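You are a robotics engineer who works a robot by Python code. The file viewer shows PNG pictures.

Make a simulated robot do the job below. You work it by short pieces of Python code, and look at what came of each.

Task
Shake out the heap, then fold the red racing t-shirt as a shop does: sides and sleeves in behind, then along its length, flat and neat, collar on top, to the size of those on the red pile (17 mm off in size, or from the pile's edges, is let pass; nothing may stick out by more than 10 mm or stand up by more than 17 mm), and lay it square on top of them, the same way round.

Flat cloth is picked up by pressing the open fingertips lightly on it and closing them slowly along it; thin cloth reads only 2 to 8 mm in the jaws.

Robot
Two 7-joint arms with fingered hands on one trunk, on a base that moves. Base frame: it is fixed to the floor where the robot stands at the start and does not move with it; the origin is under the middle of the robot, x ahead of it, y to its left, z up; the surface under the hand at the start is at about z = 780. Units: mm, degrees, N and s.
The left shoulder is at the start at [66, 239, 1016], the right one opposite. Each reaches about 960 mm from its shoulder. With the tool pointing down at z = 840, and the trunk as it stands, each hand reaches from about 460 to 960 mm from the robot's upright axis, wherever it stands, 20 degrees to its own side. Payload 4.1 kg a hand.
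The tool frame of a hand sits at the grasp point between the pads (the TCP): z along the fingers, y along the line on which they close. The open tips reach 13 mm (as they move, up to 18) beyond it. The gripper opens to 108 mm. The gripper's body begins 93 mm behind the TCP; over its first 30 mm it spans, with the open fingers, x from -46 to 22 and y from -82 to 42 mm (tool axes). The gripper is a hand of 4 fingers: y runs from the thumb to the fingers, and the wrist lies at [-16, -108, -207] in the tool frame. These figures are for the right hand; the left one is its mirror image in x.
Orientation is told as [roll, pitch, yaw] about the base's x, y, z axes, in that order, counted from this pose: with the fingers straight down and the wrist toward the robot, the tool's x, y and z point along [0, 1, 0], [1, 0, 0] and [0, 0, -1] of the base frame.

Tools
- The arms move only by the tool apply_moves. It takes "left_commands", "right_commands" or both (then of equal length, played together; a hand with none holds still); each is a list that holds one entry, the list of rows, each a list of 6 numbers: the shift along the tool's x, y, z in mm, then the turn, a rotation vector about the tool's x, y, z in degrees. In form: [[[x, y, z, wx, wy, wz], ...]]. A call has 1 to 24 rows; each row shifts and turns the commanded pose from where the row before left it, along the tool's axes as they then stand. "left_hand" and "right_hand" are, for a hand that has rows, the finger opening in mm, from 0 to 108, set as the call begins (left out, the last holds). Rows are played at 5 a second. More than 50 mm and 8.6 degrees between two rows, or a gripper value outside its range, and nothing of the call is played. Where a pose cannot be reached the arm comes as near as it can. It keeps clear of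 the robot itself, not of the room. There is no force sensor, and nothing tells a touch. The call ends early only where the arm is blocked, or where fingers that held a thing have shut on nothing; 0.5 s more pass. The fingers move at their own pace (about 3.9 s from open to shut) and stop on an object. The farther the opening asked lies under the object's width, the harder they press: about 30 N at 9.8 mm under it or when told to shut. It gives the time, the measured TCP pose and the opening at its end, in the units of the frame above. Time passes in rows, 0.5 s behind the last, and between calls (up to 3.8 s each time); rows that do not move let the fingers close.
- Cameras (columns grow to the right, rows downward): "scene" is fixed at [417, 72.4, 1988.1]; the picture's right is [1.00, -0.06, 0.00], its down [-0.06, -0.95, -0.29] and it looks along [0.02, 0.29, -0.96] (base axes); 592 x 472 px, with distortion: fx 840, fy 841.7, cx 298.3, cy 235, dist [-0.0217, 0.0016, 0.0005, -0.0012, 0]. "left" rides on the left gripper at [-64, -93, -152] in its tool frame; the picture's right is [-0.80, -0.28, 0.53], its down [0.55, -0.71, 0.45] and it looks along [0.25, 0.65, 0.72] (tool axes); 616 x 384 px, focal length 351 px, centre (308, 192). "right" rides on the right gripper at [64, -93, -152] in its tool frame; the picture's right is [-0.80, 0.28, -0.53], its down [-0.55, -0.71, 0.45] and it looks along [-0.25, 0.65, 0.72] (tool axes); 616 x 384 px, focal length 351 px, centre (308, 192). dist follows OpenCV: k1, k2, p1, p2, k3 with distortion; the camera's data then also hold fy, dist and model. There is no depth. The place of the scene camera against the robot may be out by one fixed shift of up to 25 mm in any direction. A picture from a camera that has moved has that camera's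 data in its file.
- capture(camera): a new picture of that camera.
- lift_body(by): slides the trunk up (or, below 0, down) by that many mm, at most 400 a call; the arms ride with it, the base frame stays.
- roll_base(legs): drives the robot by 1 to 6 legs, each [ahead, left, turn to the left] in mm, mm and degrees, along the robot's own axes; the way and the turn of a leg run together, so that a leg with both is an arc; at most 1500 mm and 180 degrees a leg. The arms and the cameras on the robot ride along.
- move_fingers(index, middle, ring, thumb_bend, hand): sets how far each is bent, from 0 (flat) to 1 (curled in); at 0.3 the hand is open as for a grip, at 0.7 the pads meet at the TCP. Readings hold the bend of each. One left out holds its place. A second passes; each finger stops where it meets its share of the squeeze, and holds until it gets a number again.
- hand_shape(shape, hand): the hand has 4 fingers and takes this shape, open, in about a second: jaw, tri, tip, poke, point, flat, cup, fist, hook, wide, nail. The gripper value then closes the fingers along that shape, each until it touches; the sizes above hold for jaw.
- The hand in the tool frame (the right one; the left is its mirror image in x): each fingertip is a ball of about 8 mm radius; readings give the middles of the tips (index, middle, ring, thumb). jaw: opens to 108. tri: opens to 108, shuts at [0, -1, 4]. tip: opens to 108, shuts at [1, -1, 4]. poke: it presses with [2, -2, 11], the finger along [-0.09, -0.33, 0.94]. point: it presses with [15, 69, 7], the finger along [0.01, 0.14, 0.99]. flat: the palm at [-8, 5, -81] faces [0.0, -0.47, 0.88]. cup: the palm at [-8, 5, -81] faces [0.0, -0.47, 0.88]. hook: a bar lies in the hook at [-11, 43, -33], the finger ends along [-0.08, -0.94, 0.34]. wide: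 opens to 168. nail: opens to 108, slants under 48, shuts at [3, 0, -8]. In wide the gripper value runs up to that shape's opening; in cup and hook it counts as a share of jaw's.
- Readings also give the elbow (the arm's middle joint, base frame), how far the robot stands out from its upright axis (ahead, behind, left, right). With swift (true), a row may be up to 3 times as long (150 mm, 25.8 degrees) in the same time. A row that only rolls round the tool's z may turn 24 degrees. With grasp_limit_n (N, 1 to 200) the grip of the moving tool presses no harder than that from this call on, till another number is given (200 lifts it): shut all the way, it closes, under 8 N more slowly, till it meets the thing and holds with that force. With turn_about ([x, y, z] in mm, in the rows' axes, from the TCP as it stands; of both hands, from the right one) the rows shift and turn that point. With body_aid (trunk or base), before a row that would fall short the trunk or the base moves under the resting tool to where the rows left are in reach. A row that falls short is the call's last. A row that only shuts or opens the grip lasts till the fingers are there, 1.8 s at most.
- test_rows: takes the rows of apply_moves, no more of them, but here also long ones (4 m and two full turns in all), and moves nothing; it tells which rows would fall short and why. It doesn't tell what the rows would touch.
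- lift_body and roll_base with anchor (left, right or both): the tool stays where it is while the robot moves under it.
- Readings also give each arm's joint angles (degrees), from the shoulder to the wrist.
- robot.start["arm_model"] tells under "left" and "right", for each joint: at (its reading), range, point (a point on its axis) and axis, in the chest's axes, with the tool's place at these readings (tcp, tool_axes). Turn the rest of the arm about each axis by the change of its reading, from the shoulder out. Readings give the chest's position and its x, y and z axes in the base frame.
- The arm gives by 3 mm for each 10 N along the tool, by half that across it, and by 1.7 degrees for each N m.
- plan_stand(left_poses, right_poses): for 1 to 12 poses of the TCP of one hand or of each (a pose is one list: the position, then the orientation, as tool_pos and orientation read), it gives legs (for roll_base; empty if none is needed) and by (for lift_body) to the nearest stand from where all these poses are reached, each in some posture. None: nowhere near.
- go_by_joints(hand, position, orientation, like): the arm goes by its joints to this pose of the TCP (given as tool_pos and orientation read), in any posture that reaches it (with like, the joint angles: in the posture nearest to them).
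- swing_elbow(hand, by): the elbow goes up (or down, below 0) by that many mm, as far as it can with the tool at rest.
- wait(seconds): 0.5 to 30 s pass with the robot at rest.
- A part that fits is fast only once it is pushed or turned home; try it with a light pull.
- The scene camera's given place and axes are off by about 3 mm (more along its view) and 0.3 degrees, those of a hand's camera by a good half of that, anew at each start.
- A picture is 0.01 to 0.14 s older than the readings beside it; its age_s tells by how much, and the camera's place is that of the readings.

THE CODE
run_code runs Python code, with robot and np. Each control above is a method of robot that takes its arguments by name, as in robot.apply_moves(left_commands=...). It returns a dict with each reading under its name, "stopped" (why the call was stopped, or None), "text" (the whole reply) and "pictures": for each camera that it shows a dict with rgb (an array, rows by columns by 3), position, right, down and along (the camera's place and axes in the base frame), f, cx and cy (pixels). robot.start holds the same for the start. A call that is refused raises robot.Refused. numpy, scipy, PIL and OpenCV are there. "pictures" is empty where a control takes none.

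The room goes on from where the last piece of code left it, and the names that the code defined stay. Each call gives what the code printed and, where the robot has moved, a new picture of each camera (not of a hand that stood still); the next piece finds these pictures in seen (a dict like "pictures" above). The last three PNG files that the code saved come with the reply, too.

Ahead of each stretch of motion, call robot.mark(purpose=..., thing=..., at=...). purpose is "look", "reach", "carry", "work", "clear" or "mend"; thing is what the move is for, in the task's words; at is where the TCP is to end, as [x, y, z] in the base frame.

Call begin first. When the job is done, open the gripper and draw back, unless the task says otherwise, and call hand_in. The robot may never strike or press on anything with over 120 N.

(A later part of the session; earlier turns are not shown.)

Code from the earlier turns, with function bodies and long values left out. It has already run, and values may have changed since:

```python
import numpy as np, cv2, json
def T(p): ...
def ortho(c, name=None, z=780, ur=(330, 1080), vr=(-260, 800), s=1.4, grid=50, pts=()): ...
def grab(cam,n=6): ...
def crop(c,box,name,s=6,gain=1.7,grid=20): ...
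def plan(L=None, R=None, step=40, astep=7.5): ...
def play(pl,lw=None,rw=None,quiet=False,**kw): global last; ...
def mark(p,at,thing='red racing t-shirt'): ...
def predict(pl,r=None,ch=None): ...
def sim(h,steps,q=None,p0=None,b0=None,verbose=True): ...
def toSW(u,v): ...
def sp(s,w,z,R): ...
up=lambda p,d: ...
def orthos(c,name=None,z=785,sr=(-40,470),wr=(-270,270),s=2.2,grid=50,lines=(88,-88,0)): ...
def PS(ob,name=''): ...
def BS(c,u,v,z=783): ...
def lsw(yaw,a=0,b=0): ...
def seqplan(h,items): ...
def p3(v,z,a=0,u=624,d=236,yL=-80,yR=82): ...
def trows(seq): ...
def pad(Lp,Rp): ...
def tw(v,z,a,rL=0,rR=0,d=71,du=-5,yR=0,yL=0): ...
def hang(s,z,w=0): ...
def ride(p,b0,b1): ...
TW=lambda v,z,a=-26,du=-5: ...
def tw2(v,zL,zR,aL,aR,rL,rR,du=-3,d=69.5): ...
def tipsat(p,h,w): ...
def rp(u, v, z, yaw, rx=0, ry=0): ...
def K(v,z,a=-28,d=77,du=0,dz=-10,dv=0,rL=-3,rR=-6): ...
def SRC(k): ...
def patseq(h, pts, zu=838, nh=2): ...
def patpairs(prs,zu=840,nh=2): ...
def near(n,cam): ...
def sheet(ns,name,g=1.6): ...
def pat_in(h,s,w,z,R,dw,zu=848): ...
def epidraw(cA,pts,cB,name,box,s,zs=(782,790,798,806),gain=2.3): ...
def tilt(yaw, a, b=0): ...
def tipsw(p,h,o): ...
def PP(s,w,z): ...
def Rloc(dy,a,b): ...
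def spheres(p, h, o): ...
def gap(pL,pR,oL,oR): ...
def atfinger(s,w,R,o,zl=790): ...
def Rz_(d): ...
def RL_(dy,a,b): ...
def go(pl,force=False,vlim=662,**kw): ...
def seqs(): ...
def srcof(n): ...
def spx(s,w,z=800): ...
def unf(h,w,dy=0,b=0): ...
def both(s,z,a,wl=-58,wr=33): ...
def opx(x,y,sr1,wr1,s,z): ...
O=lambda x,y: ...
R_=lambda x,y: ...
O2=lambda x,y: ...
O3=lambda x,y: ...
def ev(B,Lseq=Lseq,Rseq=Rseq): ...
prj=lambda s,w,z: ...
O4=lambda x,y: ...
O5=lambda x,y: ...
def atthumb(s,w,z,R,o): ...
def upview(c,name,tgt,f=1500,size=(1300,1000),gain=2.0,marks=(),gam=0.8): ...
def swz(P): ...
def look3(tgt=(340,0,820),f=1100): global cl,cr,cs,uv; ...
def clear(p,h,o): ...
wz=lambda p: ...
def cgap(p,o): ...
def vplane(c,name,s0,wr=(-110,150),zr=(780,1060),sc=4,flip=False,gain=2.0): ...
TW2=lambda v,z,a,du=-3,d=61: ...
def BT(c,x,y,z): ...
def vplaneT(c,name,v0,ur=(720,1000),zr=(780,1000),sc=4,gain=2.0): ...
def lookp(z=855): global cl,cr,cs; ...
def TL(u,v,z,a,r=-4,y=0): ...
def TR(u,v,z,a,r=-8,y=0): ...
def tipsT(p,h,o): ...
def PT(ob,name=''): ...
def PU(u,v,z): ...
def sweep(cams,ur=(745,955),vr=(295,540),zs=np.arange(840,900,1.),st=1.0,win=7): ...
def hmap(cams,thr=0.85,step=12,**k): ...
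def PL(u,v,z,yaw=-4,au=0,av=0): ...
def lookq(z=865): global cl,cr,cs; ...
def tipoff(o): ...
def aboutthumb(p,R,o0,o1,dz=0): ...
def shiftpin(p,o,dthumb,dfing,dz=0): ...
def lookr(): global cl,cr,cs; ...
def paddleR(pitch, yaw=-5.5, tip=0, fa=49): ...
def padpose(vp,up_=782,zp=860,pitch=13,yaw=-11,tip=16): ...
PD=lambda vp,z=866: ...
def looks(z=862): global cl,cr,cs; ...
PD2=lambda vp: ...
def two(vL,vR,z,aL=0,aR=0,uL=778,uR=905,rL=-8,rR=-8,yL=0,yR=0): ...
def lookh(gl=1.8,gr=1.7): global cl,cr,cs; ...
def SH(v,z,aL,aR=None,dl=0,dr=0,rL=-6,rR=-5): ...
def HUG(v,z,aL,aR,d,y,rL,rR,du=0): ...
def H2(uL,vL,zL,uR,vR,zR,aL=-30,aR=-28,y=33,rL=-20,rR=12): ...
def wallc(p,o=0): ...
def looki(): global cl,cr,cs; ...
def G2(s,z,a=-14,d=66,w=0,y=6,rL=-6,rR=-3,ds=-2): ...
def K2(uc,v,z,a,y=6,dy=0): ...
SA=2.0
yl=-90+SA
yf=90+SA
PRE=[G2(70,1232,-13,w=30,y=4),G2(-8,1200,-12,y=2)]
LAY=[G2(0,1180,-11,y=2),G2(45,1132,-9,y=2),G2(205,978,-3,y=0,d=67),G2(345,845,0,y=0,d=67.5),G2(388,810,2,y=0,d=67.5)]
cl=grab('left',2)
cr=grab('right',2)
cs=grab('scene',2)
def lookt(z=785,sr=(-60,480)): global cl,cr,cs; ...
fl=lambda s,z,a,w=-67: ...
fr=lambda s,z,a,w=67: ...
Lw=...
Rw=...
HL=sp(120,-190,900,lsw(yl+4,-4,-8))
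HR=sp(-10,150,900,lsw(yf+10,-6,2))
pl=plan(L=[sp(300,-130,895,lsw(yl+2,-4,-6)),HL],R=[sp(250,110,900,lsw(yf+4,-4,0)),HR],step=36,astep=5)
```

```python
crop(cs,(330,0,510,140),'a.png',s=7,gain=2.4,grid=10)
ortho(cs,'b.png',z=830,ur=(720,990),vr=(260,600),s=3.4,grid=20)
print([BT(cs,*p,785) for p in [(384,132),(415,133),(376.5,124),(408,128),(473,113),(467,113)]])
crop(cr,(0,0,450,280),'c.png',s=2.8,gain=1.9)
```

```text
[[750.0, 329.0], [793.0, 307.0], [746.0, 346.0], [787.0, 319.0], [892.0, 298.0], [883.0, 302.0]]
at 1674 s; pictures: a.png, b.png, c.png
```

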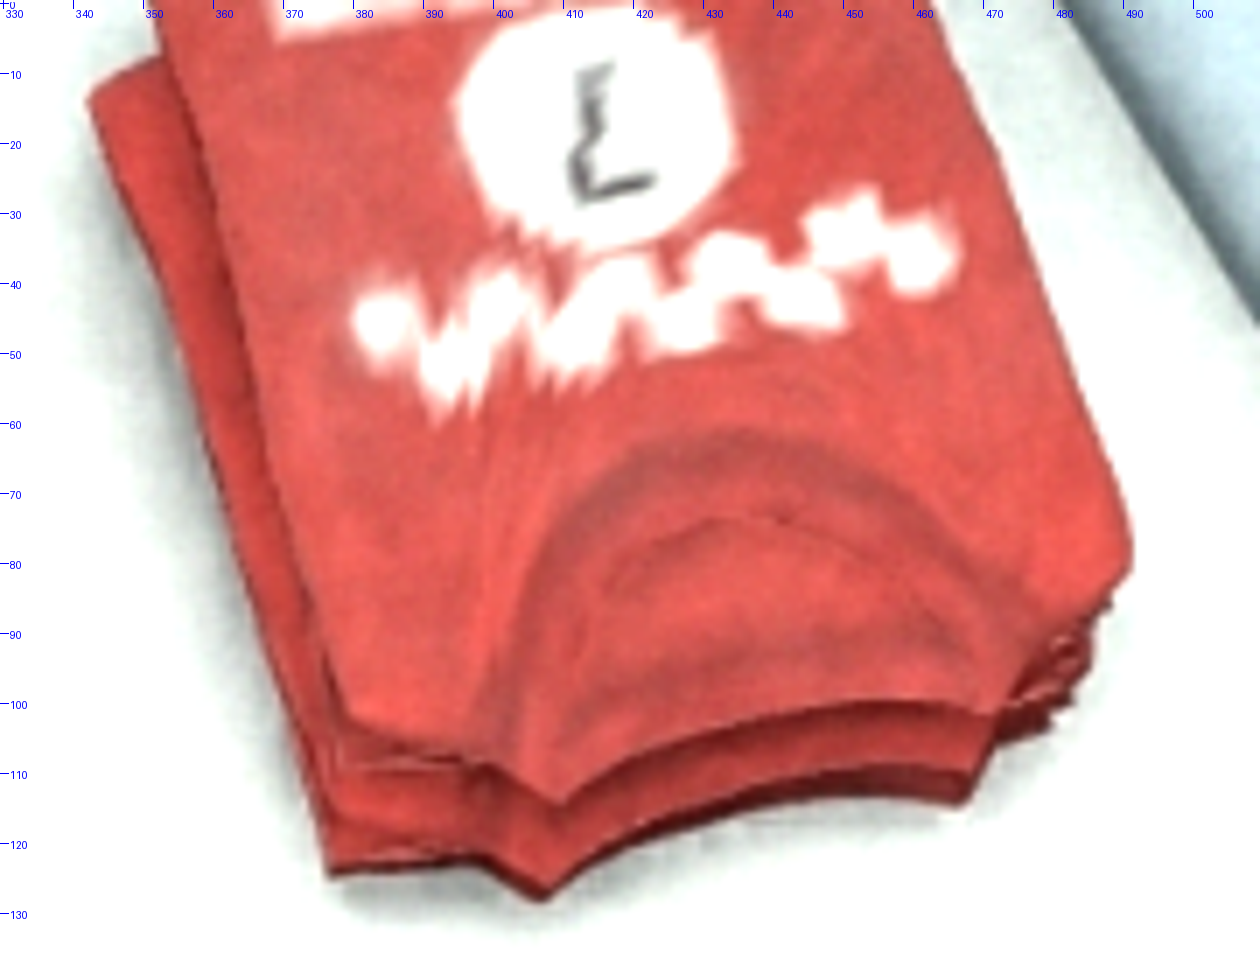

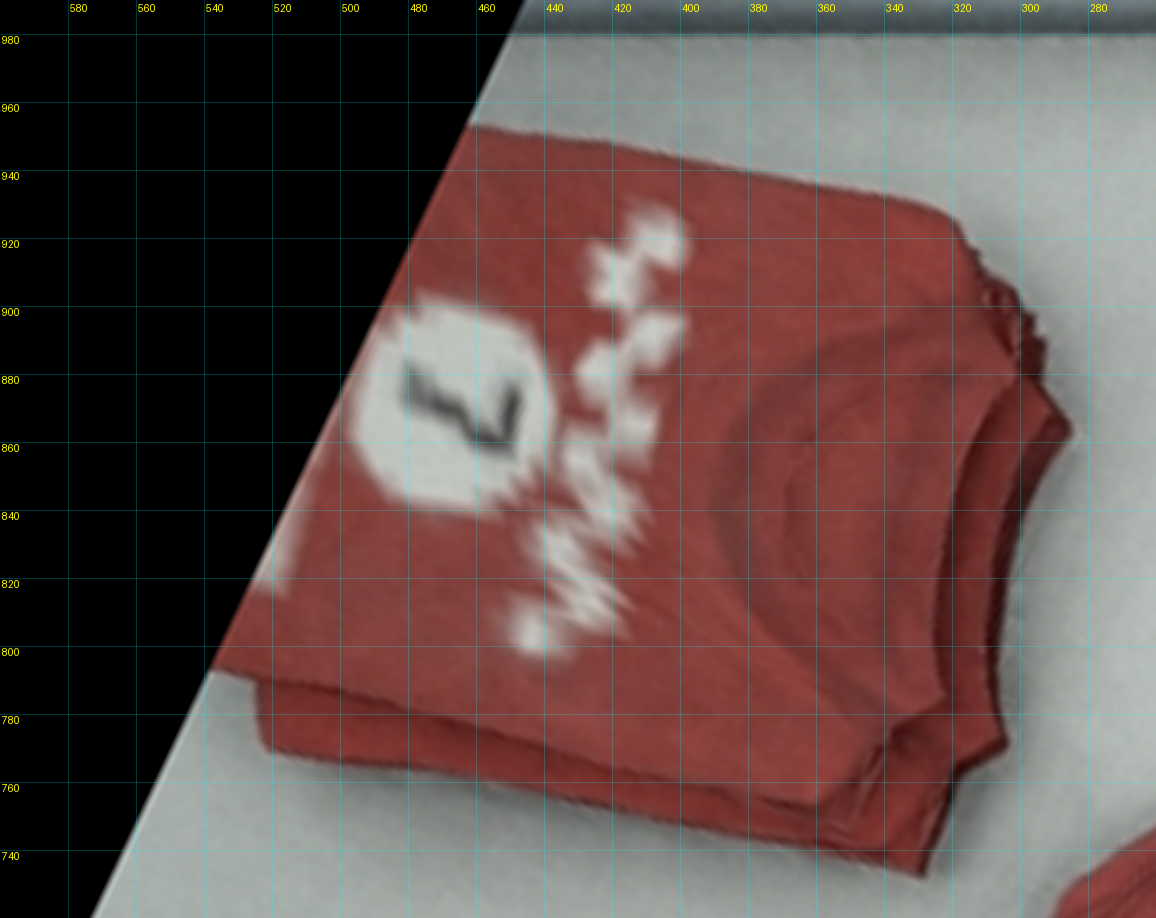

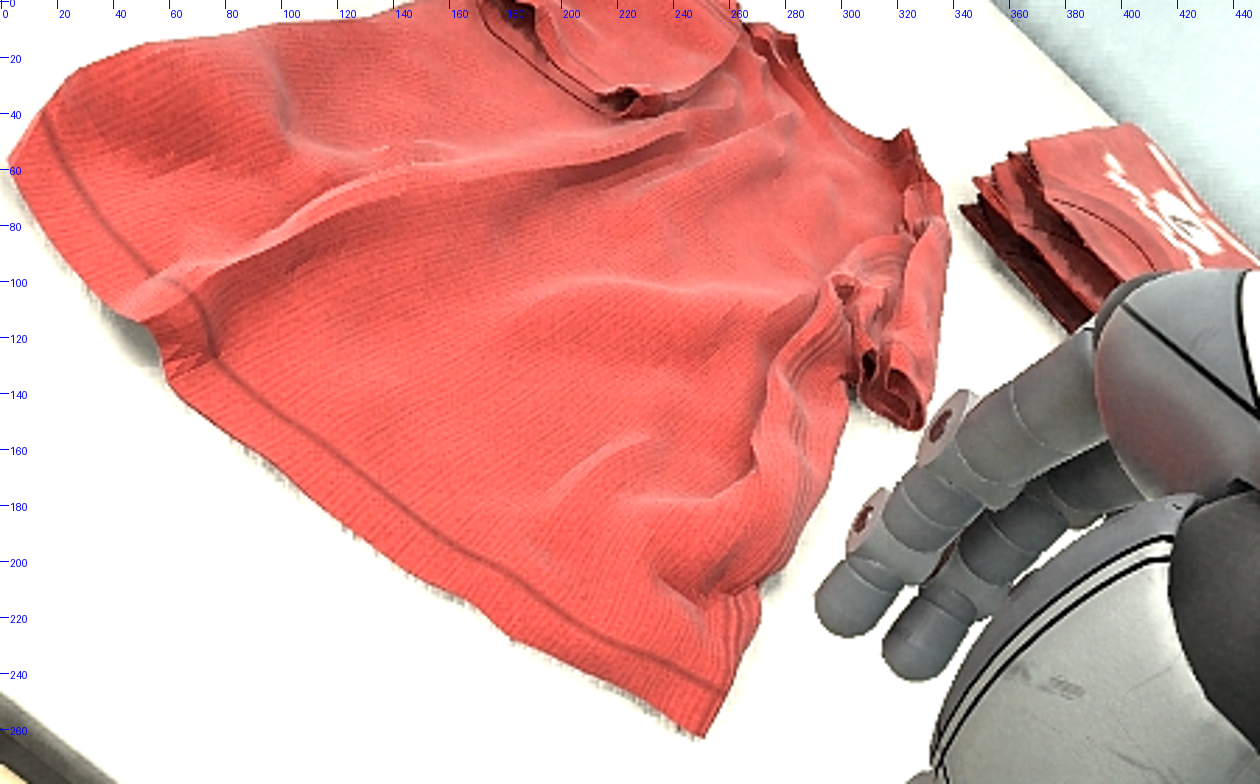

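```python
cl=grab('left',10);cs=grab('scene',10)
crop(cl,(260,230,400,384),'a.png',s=6.5,gain=2.4,grid=10)
crop(cs,(340,340,470,450),'b.png',s=9,gain=2.2,grid=10)
print(T(np.array(cl['position'])),toSW(*T(np.array(cl['position']))[:2]))
```

```text
[ 388.85083963   54.28687241 1046.        ] [ 196.15985316 -279.47352794]
at 1674 s; pictures: a.png, b.png
```

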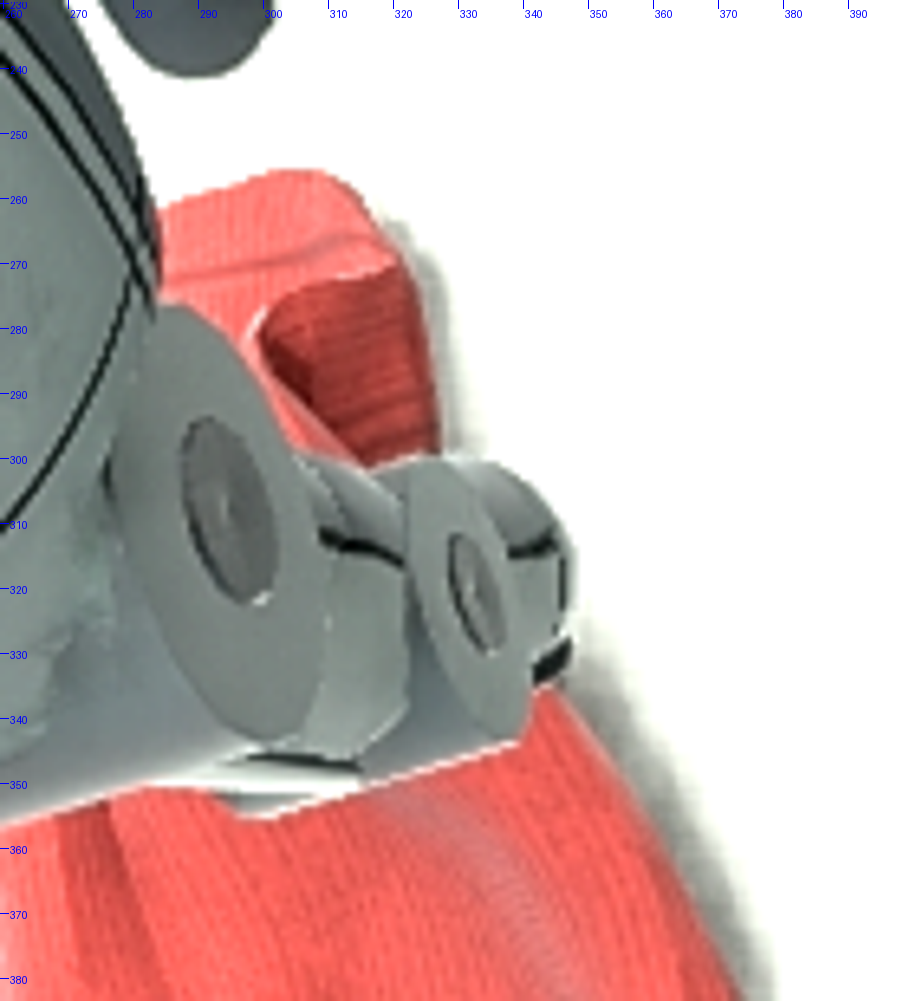

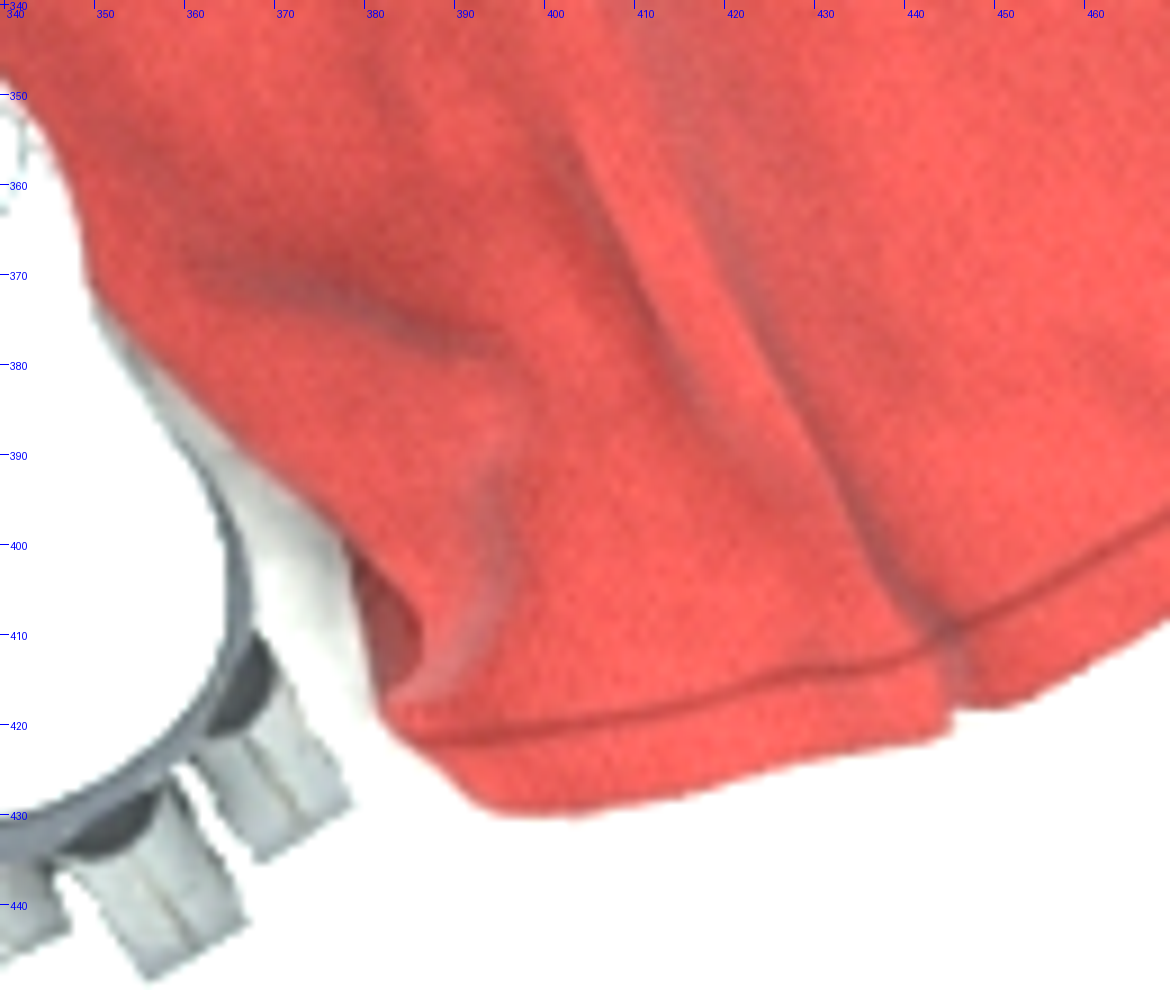

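```python
def attip(h,i,s,w,z,R,o):
    p=sp(s,w,820,R);t=tipsw(p,h,o)[i]
    return sp(s+(s-t[0]),w+(w-t[1]),820+z-t[2],R)
PS([(cs,382,418.5),(cl,320.5,270.5)],'hem fold');PS([(cs,386,410),(cl,299,282)],'pocket apex');PS([(cs,378,400),(cl,327,299)],'seam end')
for p in [(382,419),(378,400),(381,410),(394,429),(445,420)]: print(p,BS(cs,*p,784),BS(cs,*p,795))
RI=lsw(yl,-14,-26)
I0=attip('left',0,86,-119,790,RI,0);I1=attip('left',0,52,-158,790,RI,0)
print(tipsw(I0,'left',0),wz(I0))
FC=sp(56,128,792,lsw(yf+6,-6,0))
for b in [(40,-50,10),(20,-40,8),(60,-70,12)]:
    b=(*b,1168.6);print(b)
    sim('left',[(None,b),(I0,None),(I1,None),(sp(20,-150,820,lsw(yl,-5,-3)),None),(sp(290,-60,800,lsw(yl,0,0)),None)])
    sim('right',[(None,b),(FC,None),(sp(330,60,820,lsw(yf,15,0)),None)])
```

```text
hem fold [  75.  -127.5] [544.9 -61.5 797.8] [[-0.5, 1.6], [-1.1, 2.4]]
pocket apex [  83.  -118.4] [553.7 -53.1 818.9] [[-0.1, 0.4], [-0.3, 0.7]]
seam end [  99.  -120.2] [551.4 -37.3 791.5] [[-0.6, 2.6], [-1.6, 4.3]]
(382, 419) [  76. -124.] [  76. -126.]
(378, 400) [ 102. -117.] [ 102. -118.]
(381, 410) [  88. -120.] [  88. -121.]
(394, 429) [  57. -116.] [  56. -118.]
(445, 420) [ 34. -46.] [ 34. -48.]
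[[86.0, -119.0, 790.0], [85.0, -102.0, 798.3], [83.0, -87.0, 809.6], [101.0, -113.0, 798.4]] 1012
(40, -50, 10, 1168.6)
  l [481. -19. 900.] q [ 116.   34. -129.  114.  -60.    2.  152.] el [ 420.  289. 1365.] vmax 289 marg 12 err 0.0
  l [559. -44. 799.] q [ 119.    6. -147.  104.  -27.  -21.  123.] el [ 443.  122. 1326.] vmax 209 marg 0 err 0.0
  l [521. -79. 799.] q [ 124.   -0. -146.  108.  -21.  -26.  125.] el [ 426.   69. 1333.] vmax 69 marg 1 err 0.0
  l [ 524. -117.  820.] q [ 105.   17. -126.   94.  -23.    8.  117.] el [ 466.  210. 1266.] vmax 210 marg 7 err 0.0
  l [605. 156. 800.] q [  83.   48. -116.   83.  -24.   36.   85.] el [ 391.  433. 1188.] vmax 433 marg 21 err 0.0
  r [ 825. -137.  900.] q [ 76.  37. -93.  23. -27.  82.  77.] el [ 544. -325. 1127.] vmax -325 marg 21 err 0.0
  r [801. -72. 792.] q [ 69.  34. -91.  32. -29.  64.  80.] el [ 534. -319. 1075.] vmax -319 marg 27 err 0.0
  r [723. 200. 820.] q [  87.   -3. -145.   11.    0.   61.  112.] el [ 491.  -72. 1103.] vmax -72 marg 2 err 0.3
(20, -40, 8, 1168.6)
  l [481. -19. 900.] q [ 114.   35. -127.  111.  -59.    4.  151.] el [ 413.  298. 1356.] vmax 298 marg 12 err 0.0
  l [559. -44. 799.] q [ 118.    8. -147.  101.  -27.  -18.  124.] el [ 433.  130. 1321.] vmax 223 marg 0 err 0.0
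  l [521. -79. 799.] q [ 122.    1. -147.  105.  -21.  -23.  125.] el [ 415.   78. 1330.] vmax 78 marg 0 err 0.0
  l [ 524. -117.  820.] q [ 104.   18. -126.   91.  -22.    9.  116.] el [ 455.  212. 1260.] vmax 212 marg 7 err 0.0
  l [605. 156. 800.] q [  83.   48. -116.   80.  -23.   37.   85.] el [ 387.  431. 1186.] vmax 431 marg 22 err 0.0
  r [ 825. -137.  900.] q [  82.   29. -147.   15.   26.   85.   68.] el [ 521. -289. 1129.] vmax -289 marg 0 err 10.5
  r [801. -72. 792.] q [  76.   23. -144.   19.   26.   70.   67.] el [ 512. -260. 1082.] vmax -260 marg 0 err 4.8
  r [723. 200. 820.] q [  87.   -4. -147.   11.    3.   60.  110.] el [ 470.  -75. 1104.] vmax -75 marg 0 err 15.2
(60, -70, 12, 1168.6)
  l [481. -19. 900.] q [ 117.   34. -130.  116.  -62.    0.  153.] el [ 425.  281. 1372.] vmax 281 marg 12 err 0.0
  l [559. -44. 799.] q [ 119.    7. -147.  107.  -27.  -24.  121.] el [ 456.  118. 1328.] vmax 196 marg 0 err 0.0
  l [521. -79. 799.] q [ 124.    0. -146.  112.  -20.  -29.  122.] el [ 441.   65. 1335.] vmax 65 marg 1 err 0.0
  l [ 524. -117.  820.] q [ 106.   17. -127.   98.  -23.    5.  115.] el [ 475.  206. 1272.] vmax 206 marg 7 err 0.0
  l [605. 156. 800.] q [  84.   49. -117.   85.  -24.   36.   83.] el [ 391.  429. 1192.] vmax 429 marg 21 err 0.0
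  r [ 825. -137.  900.] q [ 75.  46. -90.  41. -30.  73.  83.] el [ 564. -384. 1143.] vmax -378 marg 39 err 0.0
  r [801. -72. 792.] q [ 68.  40. -90.  45. -32.  57.  85.] el [ 559. -362. 1085.] vmax -362 marg 42 err 0.0
  r [723. 200. 820.] q [  86.    3. -109.   22.  -40.   57.  123.] el [ 529.  -98. 1121.] vmax -98 marg 20 err 0.0
at 1674 s; pictures: none, as the robot has not moved
```

```python
GL=sp(58,-110,792,lsw(yl-8,0,-2));GR=sp(58,126,792.5,lsw(yf+6,-6,-1))
print(tipsw(GL,'left',40),tipsw(GR,'right',40))
sim('left',[(up(GL,40),None),(GL,None),(sp(10,-130,870,lsw(yl-8,-8,-2)),None),(sp(-5,-150,800,lsw(yl-8,-8,0)),None)])
sim('right',[(up(GR,40),None),(GR,None),(sp(0,135,870,lsw(yf+6,-10,-1)),None)])
trows([(up(GL,40),up(GR,40)),(GL,GR),(sp(10,-130,870,lsw(yl-8,-8,-2)),sp(0,135,870,lsw(yf+6,-10,-1))),(sp(-5,-150,800,lsw(yl-8,-8,0)),sp(-5,135,800,lsw(yf+6,-10,-1)))])
print([BS(cr,*p,783) for p in [(251,262),(183,228),(270,215)]])
```

```text
[[32.0, -123.0, 787.6], [29.0, -104.0, 788.2], [26.0, -86.0, 792.8], [86.0, -104.0, 789.6]] [[85.0, 114.0, 791.1], [87.0, 133.0, 791.7], [89.0, 151.0, 796.2], [31.0, 131.0, 787.1]]
  l [563. -78. 832.] q [  95.   18. -110.   88.  -49.   21.  130.] el [ 528.  311. 1207.] vmax 311 marg 17 err 0.0
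  l [563. -78. 792.] q [  91.   16. -112.   85.  -50.   20.  128.] el [ 528.  306. 1174.] vmax 306 marg 35 err 0.0
  l [ 545. -127.  870.] q [ 107.   10. -112.   85.  -45.   26.  140.] el [ 520.  228. 1268.] vmax 266 marg 32 err 0.0
  l [ 525. -142.  800.] q [ 101.    3. -115.   80.  -46.   22.  140.] el [ 524.  204. 1213.] vmax 216 marg 26 err 0.0
  r [799. -70. 832.] q [ 67.  55. -88.  63. -35.  55.  86.] el [ 558. -370. 1124.] vmax -370 marg 51 err 0.0
  r [799. -70. 792.] q [ 64.  52. -88.  60. -34.  54.  83.] el [ 558. -360. 1099.] vmax -360 marg 58 err 0.0
  r [ 810. -127.  870.] q [ 66.  60. -85.  61. -31.  63.  80.] el [ 542. -400. 1135.] vmax -382 marg 52 err 0.0
every row is in reach
left fingertips at the last pose, as now bent (base frame): [[541.0, 36.0, 791.0], [560.0, 40.0, 791.0], [577.0, 45.0, 794.0], [536.0, 95.0, 800.0]]
right fingertips at the last pose, as now bent (base frame): [[779.0, 203.0, 800.0], [795.0, 212.0, 801.0], [811.0, 220.0, 806.0], [818.0, 156.0, 791.0]]
[array([ 52., 143.]), array([36., 80.]), array([109., 132.])]
at 1674 s; pictures: scene
```

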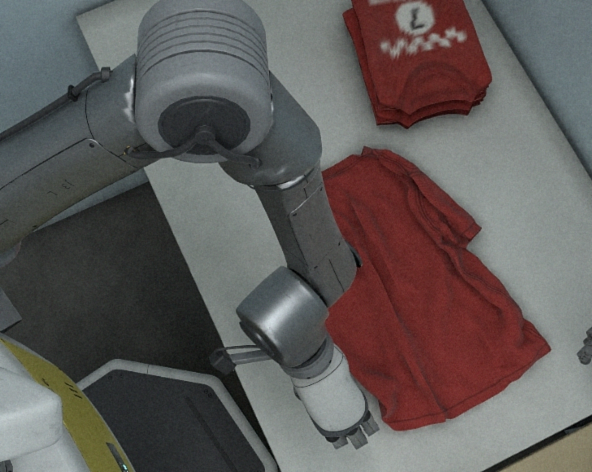

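```python
GL=sp(57,-108,792,lsw(yl-8,-1,-2));GR=sp(58,126,792.5,lsw(yf+6,-8,-1))
mark('reach',GL,thing='hem corners of the red racing t-shirt')
r=go(plan(L=[up(GL,45),up(GL,12),GL],R=[up(GR,45),up(GR,12),GR],step=[25,14,5],astep=5),lw=28,rw=32,quiet=True)
GL2=sp(66,-107,792,GL[1]);GR2=sp(68,125,791.5,GR[1])
pl=plan(L=[GL2],R=[GR2],step=2);pl={h:pl[h]+[pl[h][-1]]*3 for h in pl}
r=play(pl,lw=0,rw=0,quiet=True)
L1=sp(63,-109,808,GL[1]);R1=sp(65,126,806,GR[1])
L2=sp(52,-116,850,lsw(yl-8,-6,-2));R2=sp(55,128,840,lsw(yf+6,-10,-1))
mark('mend',L2)
r=go(plan(L=[L1,L2],R=[R1,R2],step=[8,12]))
lookt()
crop(cl,(200,130,490,384),'a.png',s=3.2,gain=1.8);crop(cr,(60,100,400,384),'b.png',s=3,gain=1.6)
```

```text
t=1681.7 stopped=None
 left: uvz=[559.4 -84.7 849.6] rpy_t=[  1.1   6.3 -95.8] w=0.0 q=[103.8, 15.5, -114.3, 89.9, -45.9, 21.8, 135.2] el=[ 527.  271. 1258.]
 right: uvz=[801.1 -73.5 839.9] rpy_t=[-1.8 -9.7 98.2] w=0.0 q=[65.2, 56.5, -85.3, 65.8, -33.1, 54.8, 84.5] el=[ 556. -386. 1121.]
 base uv=[96. 27.] hd=9.8 chest z=1168.8
 err {'left': [2.1, -0.6, -0.4], 'right': [0.1, -0.9, -0.1]}
{40: (-27, 114), 70: (-125, 136), 100: (-135, 135), 130: (-140, 131), 160: (-117, 126), 190: (-145, 120), 220: (-147, 112), 250: (-146, 145), 280: (-144, 140), 310: (-138, 131), 340: (-127, 121), 370: (-112, 112), 400: (-95, 98)}
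at 1682 s; pictures: scene, right, left, o.png, a.png, b.png
```

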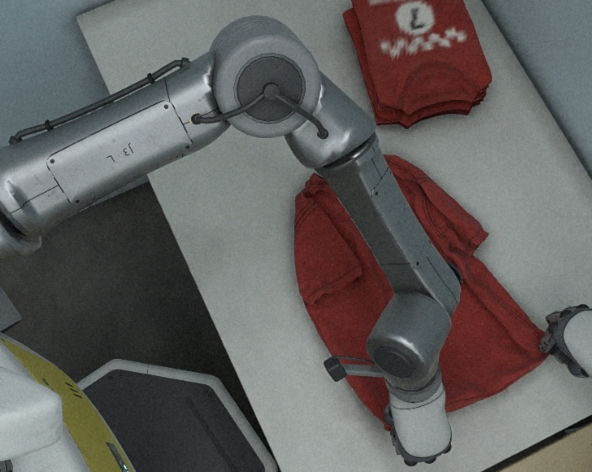

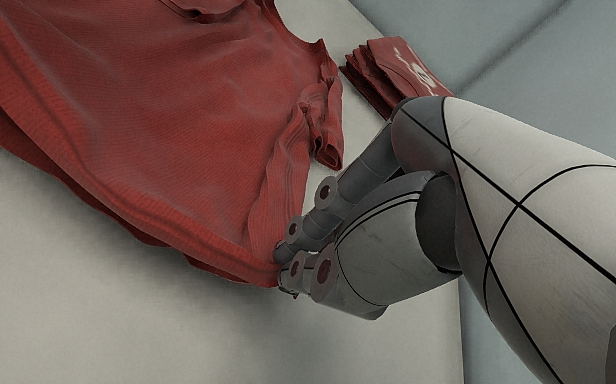

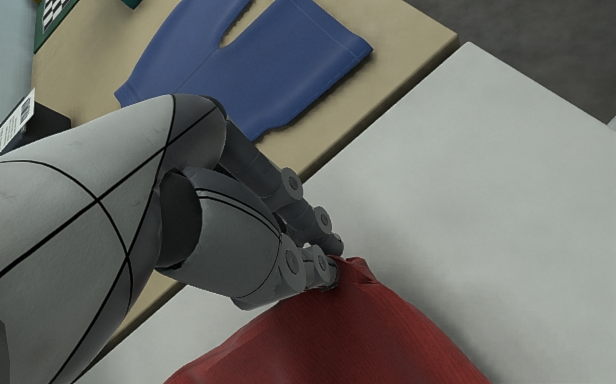

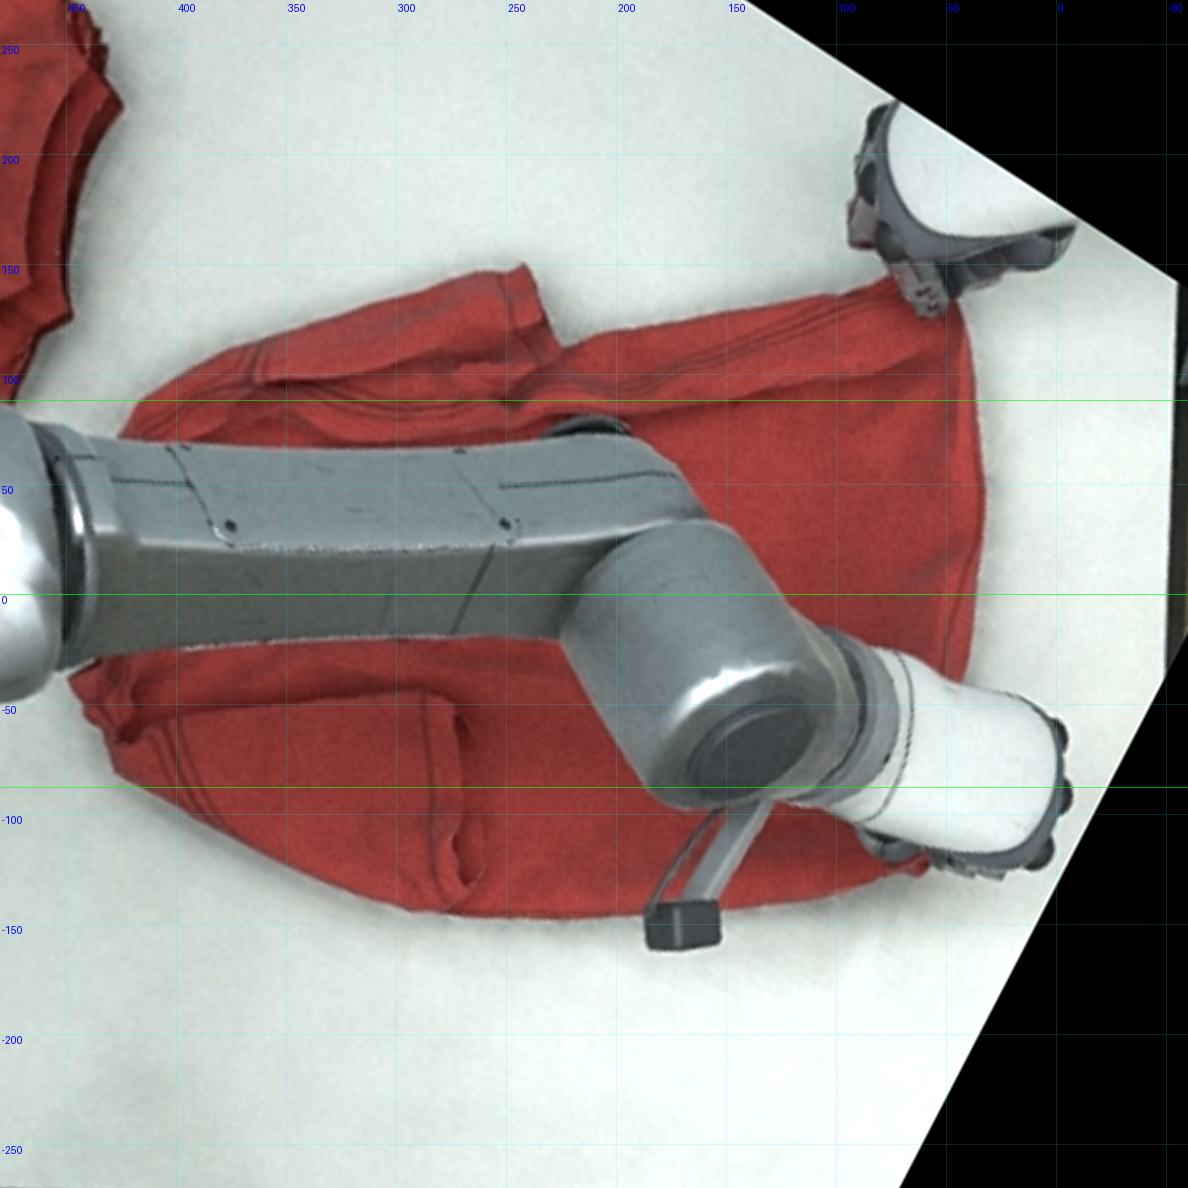

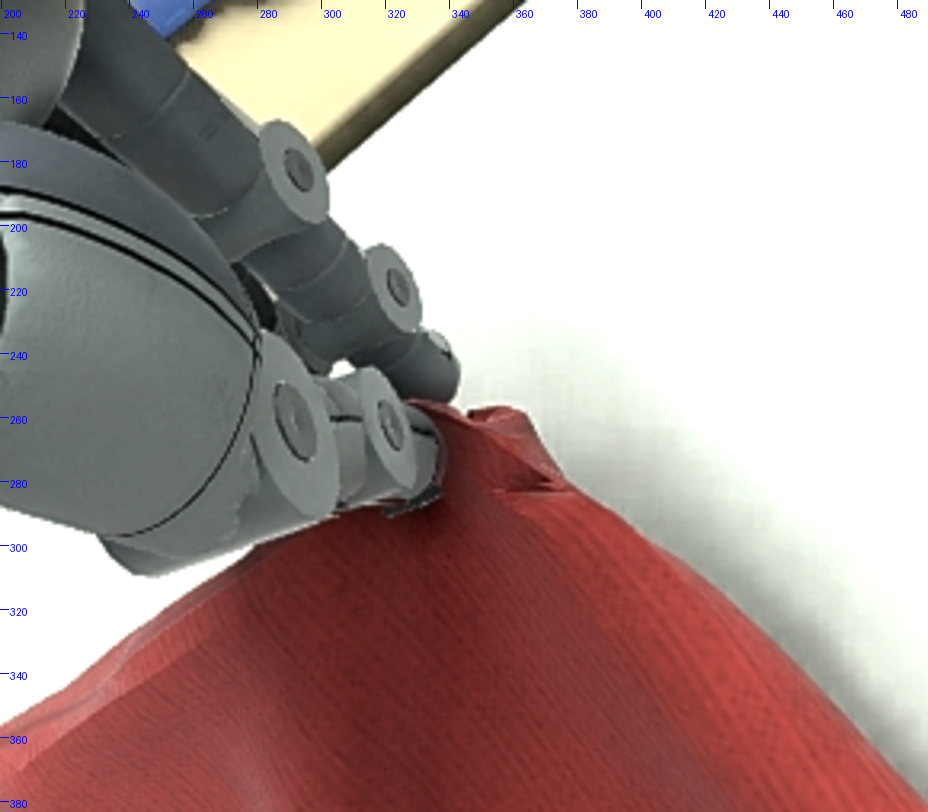

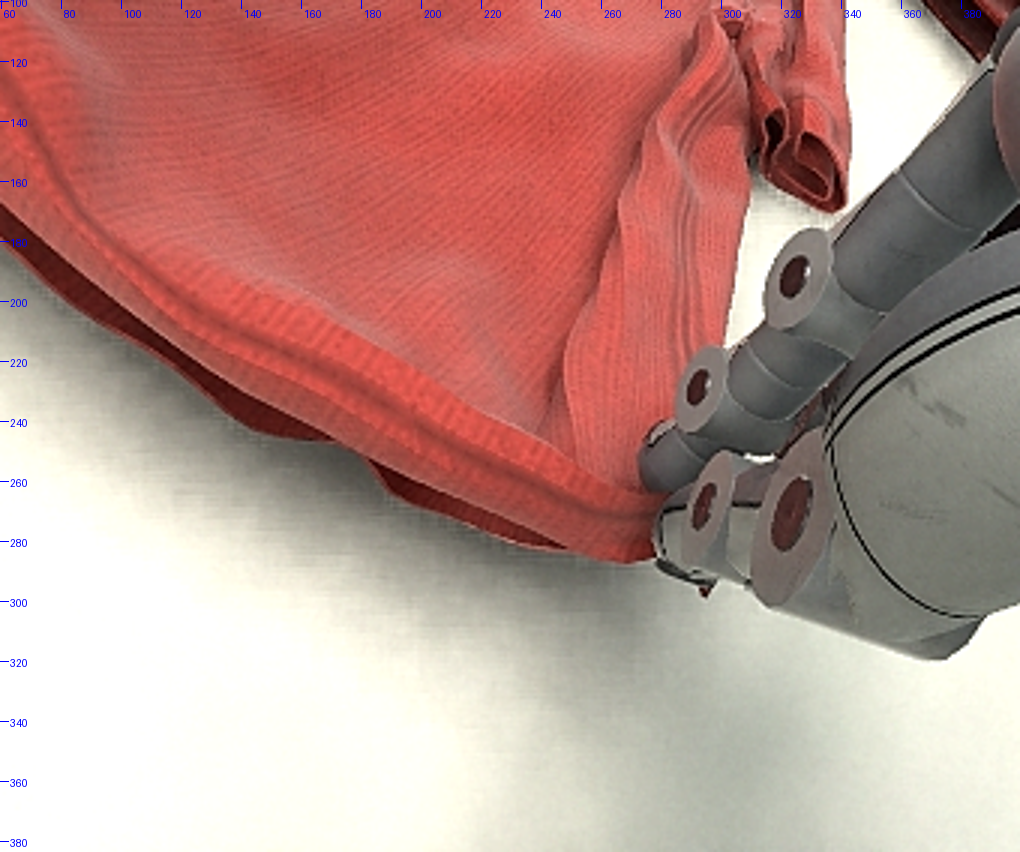

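```python
L3=sp(45,-135,905,lsw(yl-8,-10,-2));R3=sp(48,112,900,lsw(yf+6,-12,-1))
L4=sp(5,-140,895,lsw(yl-10,-12,0));R4=sp(5,108,890,lsw(yf+6,-14,-1))
mark('mend',L4)
pl=plan(L=[L3,L4],R=[R3,R4],step=[14,12]);predict(pl)
r=go(pl)
lookt()
crop(cl,(250,180,500,384),'a.png',s=4,gain=2.2);crop(cr,(0,0,400,384),'b.png',s=2.6,gain=2)
```

```text
left q [ 111.    9. -112.   86.  -40.   31.  139.] elbow [ 520.  209. 1293.] vmax 266.0 zmin 1269.0 err 0.0
right q [ 63.  65. -82.  72. -30.  58.  82.] elbow [ 529. -438. 1141.] vmax -393.0 zmin 1124.0 err 0.0
t=1684.4 stopped=None
 left: uvz=[ 536.8 -132.6  894.7] rpy_t=[ -2.   11.7 -98. ] w=0.0 q=[112.0, 8.9, -111.9, 85.6, -39.7, 30.6, 138.8] el=[ 515.  209. 1296.]
 right: uvz=[ 782.1 -124.   889.9] rpy_t=[ -2.3 -13.8  98.2] w=0.0 q=[63.1, 65.8, -81.1, 72.8, -30.0, 58.2, 82.4] el=[ 523. -437. 1144.]
 base uv=[96. 27.] hd=9.8 chest z=1168.9
 err {'left': [1.9, -0.8, -0.3], 'right': [-0.7, -0.8, -0.1]}
{10: (-142, 124), 40: (-149, 125), 70: (-155, 119), 100: (-142, 111), 130: (-162, 105), 160: (-164, 113), 190: (-164, 132), 220: (-160, 123), 250: (-151, 115), 280: (-137, 106), 310: (-120, 96), 340: (-101, 80), 370: (-67, -45)}
at 1685 s; pictures: scene, right, left, o.png, a.png, b.png
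```

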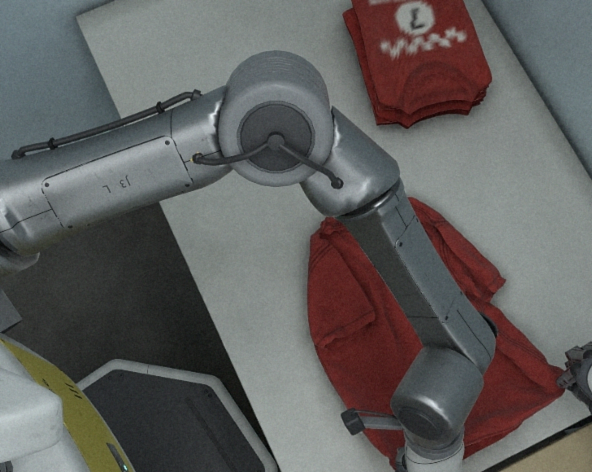

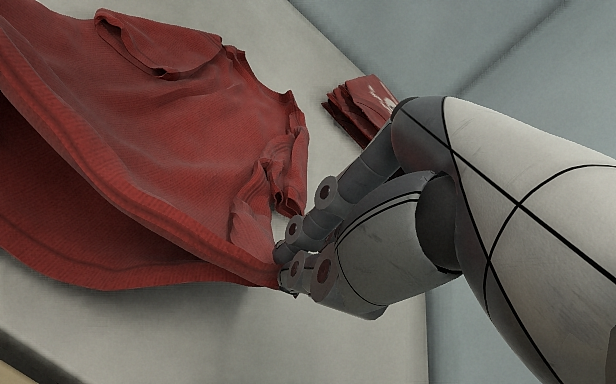

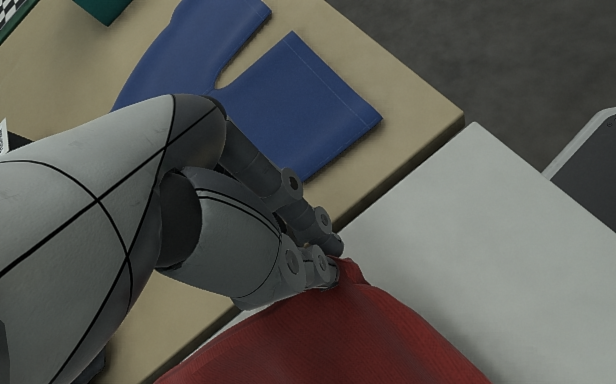

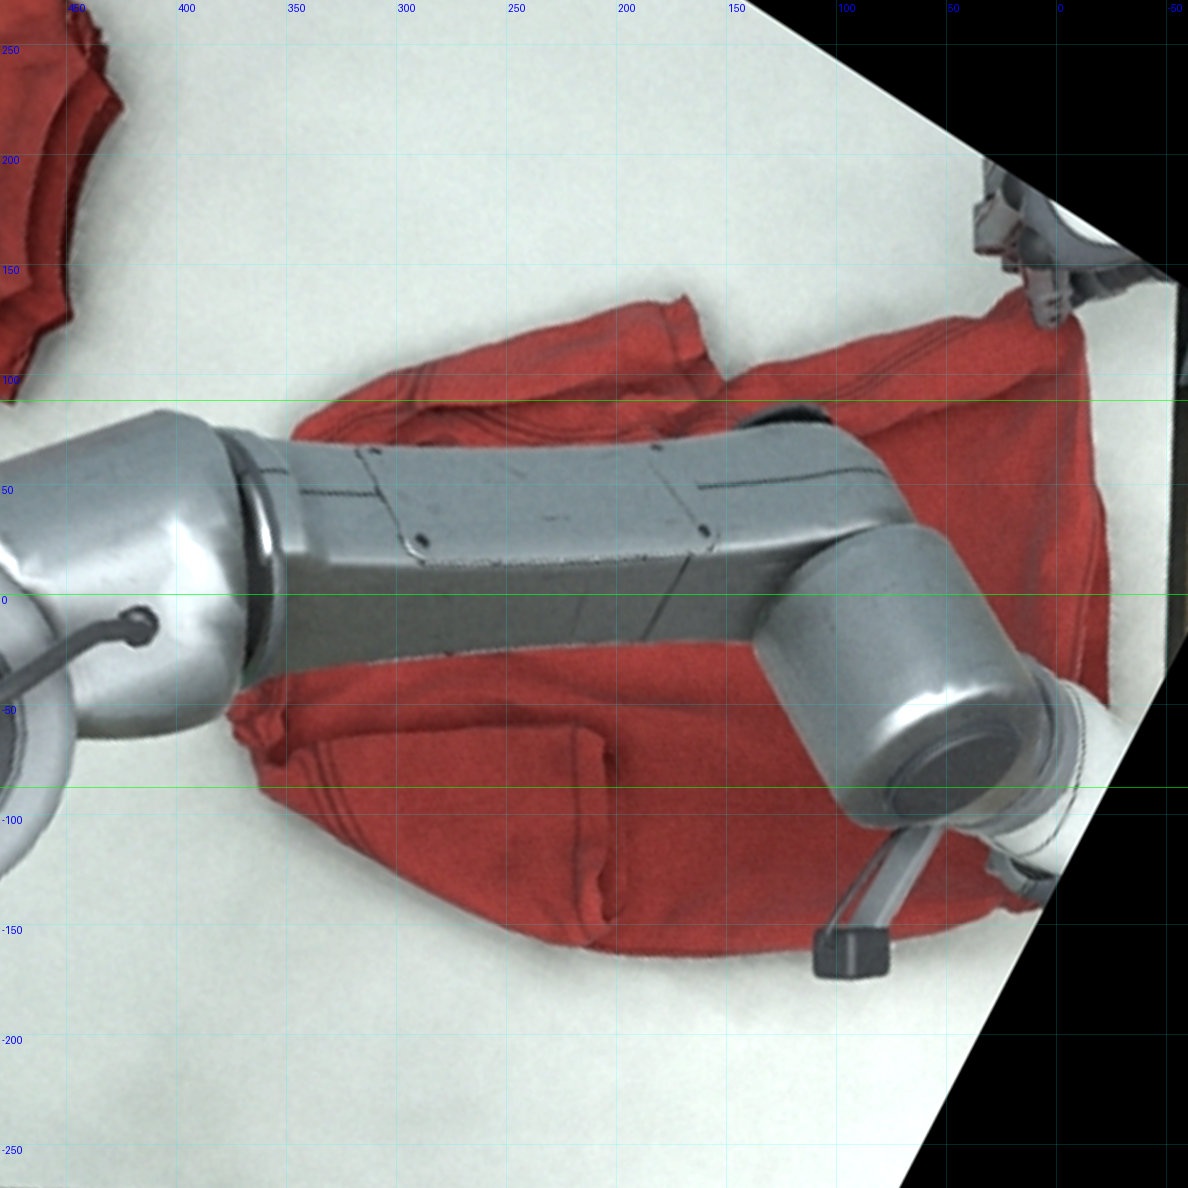

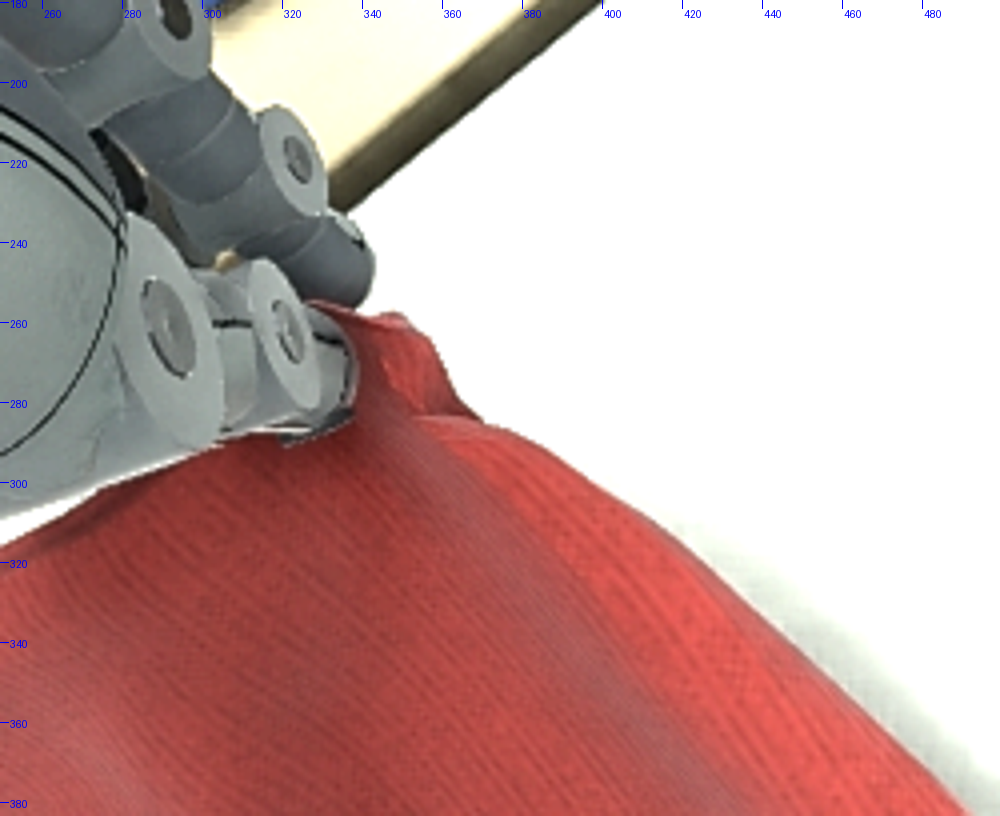

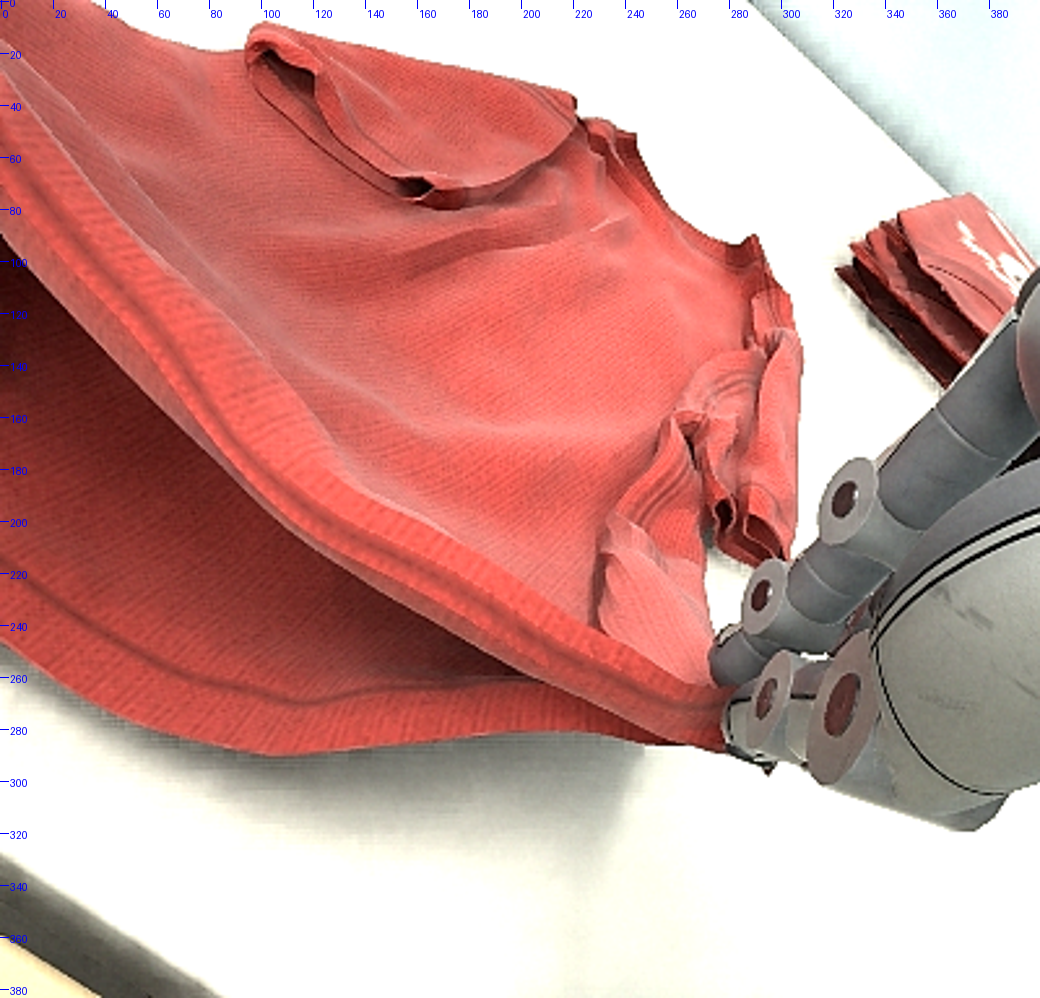

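```python
RLh=lsw(yl-10,-12,0);RRh=lsw(yf+6,-14,-1)
Lw=[sp(-3,-160,848,RLh),sp(-9,-140,820,RLh),sp(-12,-104,801,RLh)];Rw=[sp(-2,88,862,RRh),sp(-8,108,838,RRh),sp(-12,144,802,RRh)]
mark('mend',Lw[-1])
pl=plan(L=Lw,R=Rw,step=[12,10,10]);predict(pl)
r=go(pl)
lookt()
crop(cl,(250,180,500,384),'a.png',s=4,gain=2.2);crop(cr,(0,0,400,384),'b.png',s=2.6,gain=2)
```

```text
left q [ 100.    1. -115.   70.  -40.   32.  131.] elbow [ 528.  185. 1202.] vmax 204.0 zmin 1202.0 err 0.0
right q [ 59.  55. -83.  53. -27.  64.  71.] elbow [ 547. -394. 1081.] vmax -394.0 zmin 1081.0 err 0.0
t=1689.3 stopped=None
 left: uvz=[ 574.1 -147.7  800.7] rpy_t=[ -2.   11.8 -98. ] w=0.0 q=[100.1, 1.1, -114.7, 70.2, -41.0, 32.2, 131.7] el=[ 525.  188. 1202.]
 right: uvz=[ 818.8 -140.6  801.7] rpy_t=[ -2.5 -13.6  98.4] w=0.0 q=[58.3, 55.5, -81.9, 53.7, -27.4, 63.4, 71.2] el=[ 542. -395. 1085.]
 base uv=[96. 27.] hd=9.8 chest z=1169.0
 err {'left': [2.6, -0.1, -0.3], 'right': [-0.6, -1.6, -0.3]}
{10: (-151, 142), 40: (-156, 136), 70: (-160, 125), 100: (-161, 114), 130: (-161, 109), 160: (-160, 114), 190: (-159, 132), 220: (-155, 123), 250: (-147, 115), 280: (-134, 106), 310: (-117, 96), 340: (-100, 79)}
at 1689 s; pictures: scene, right, left, o.png, a.png, b.png
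```

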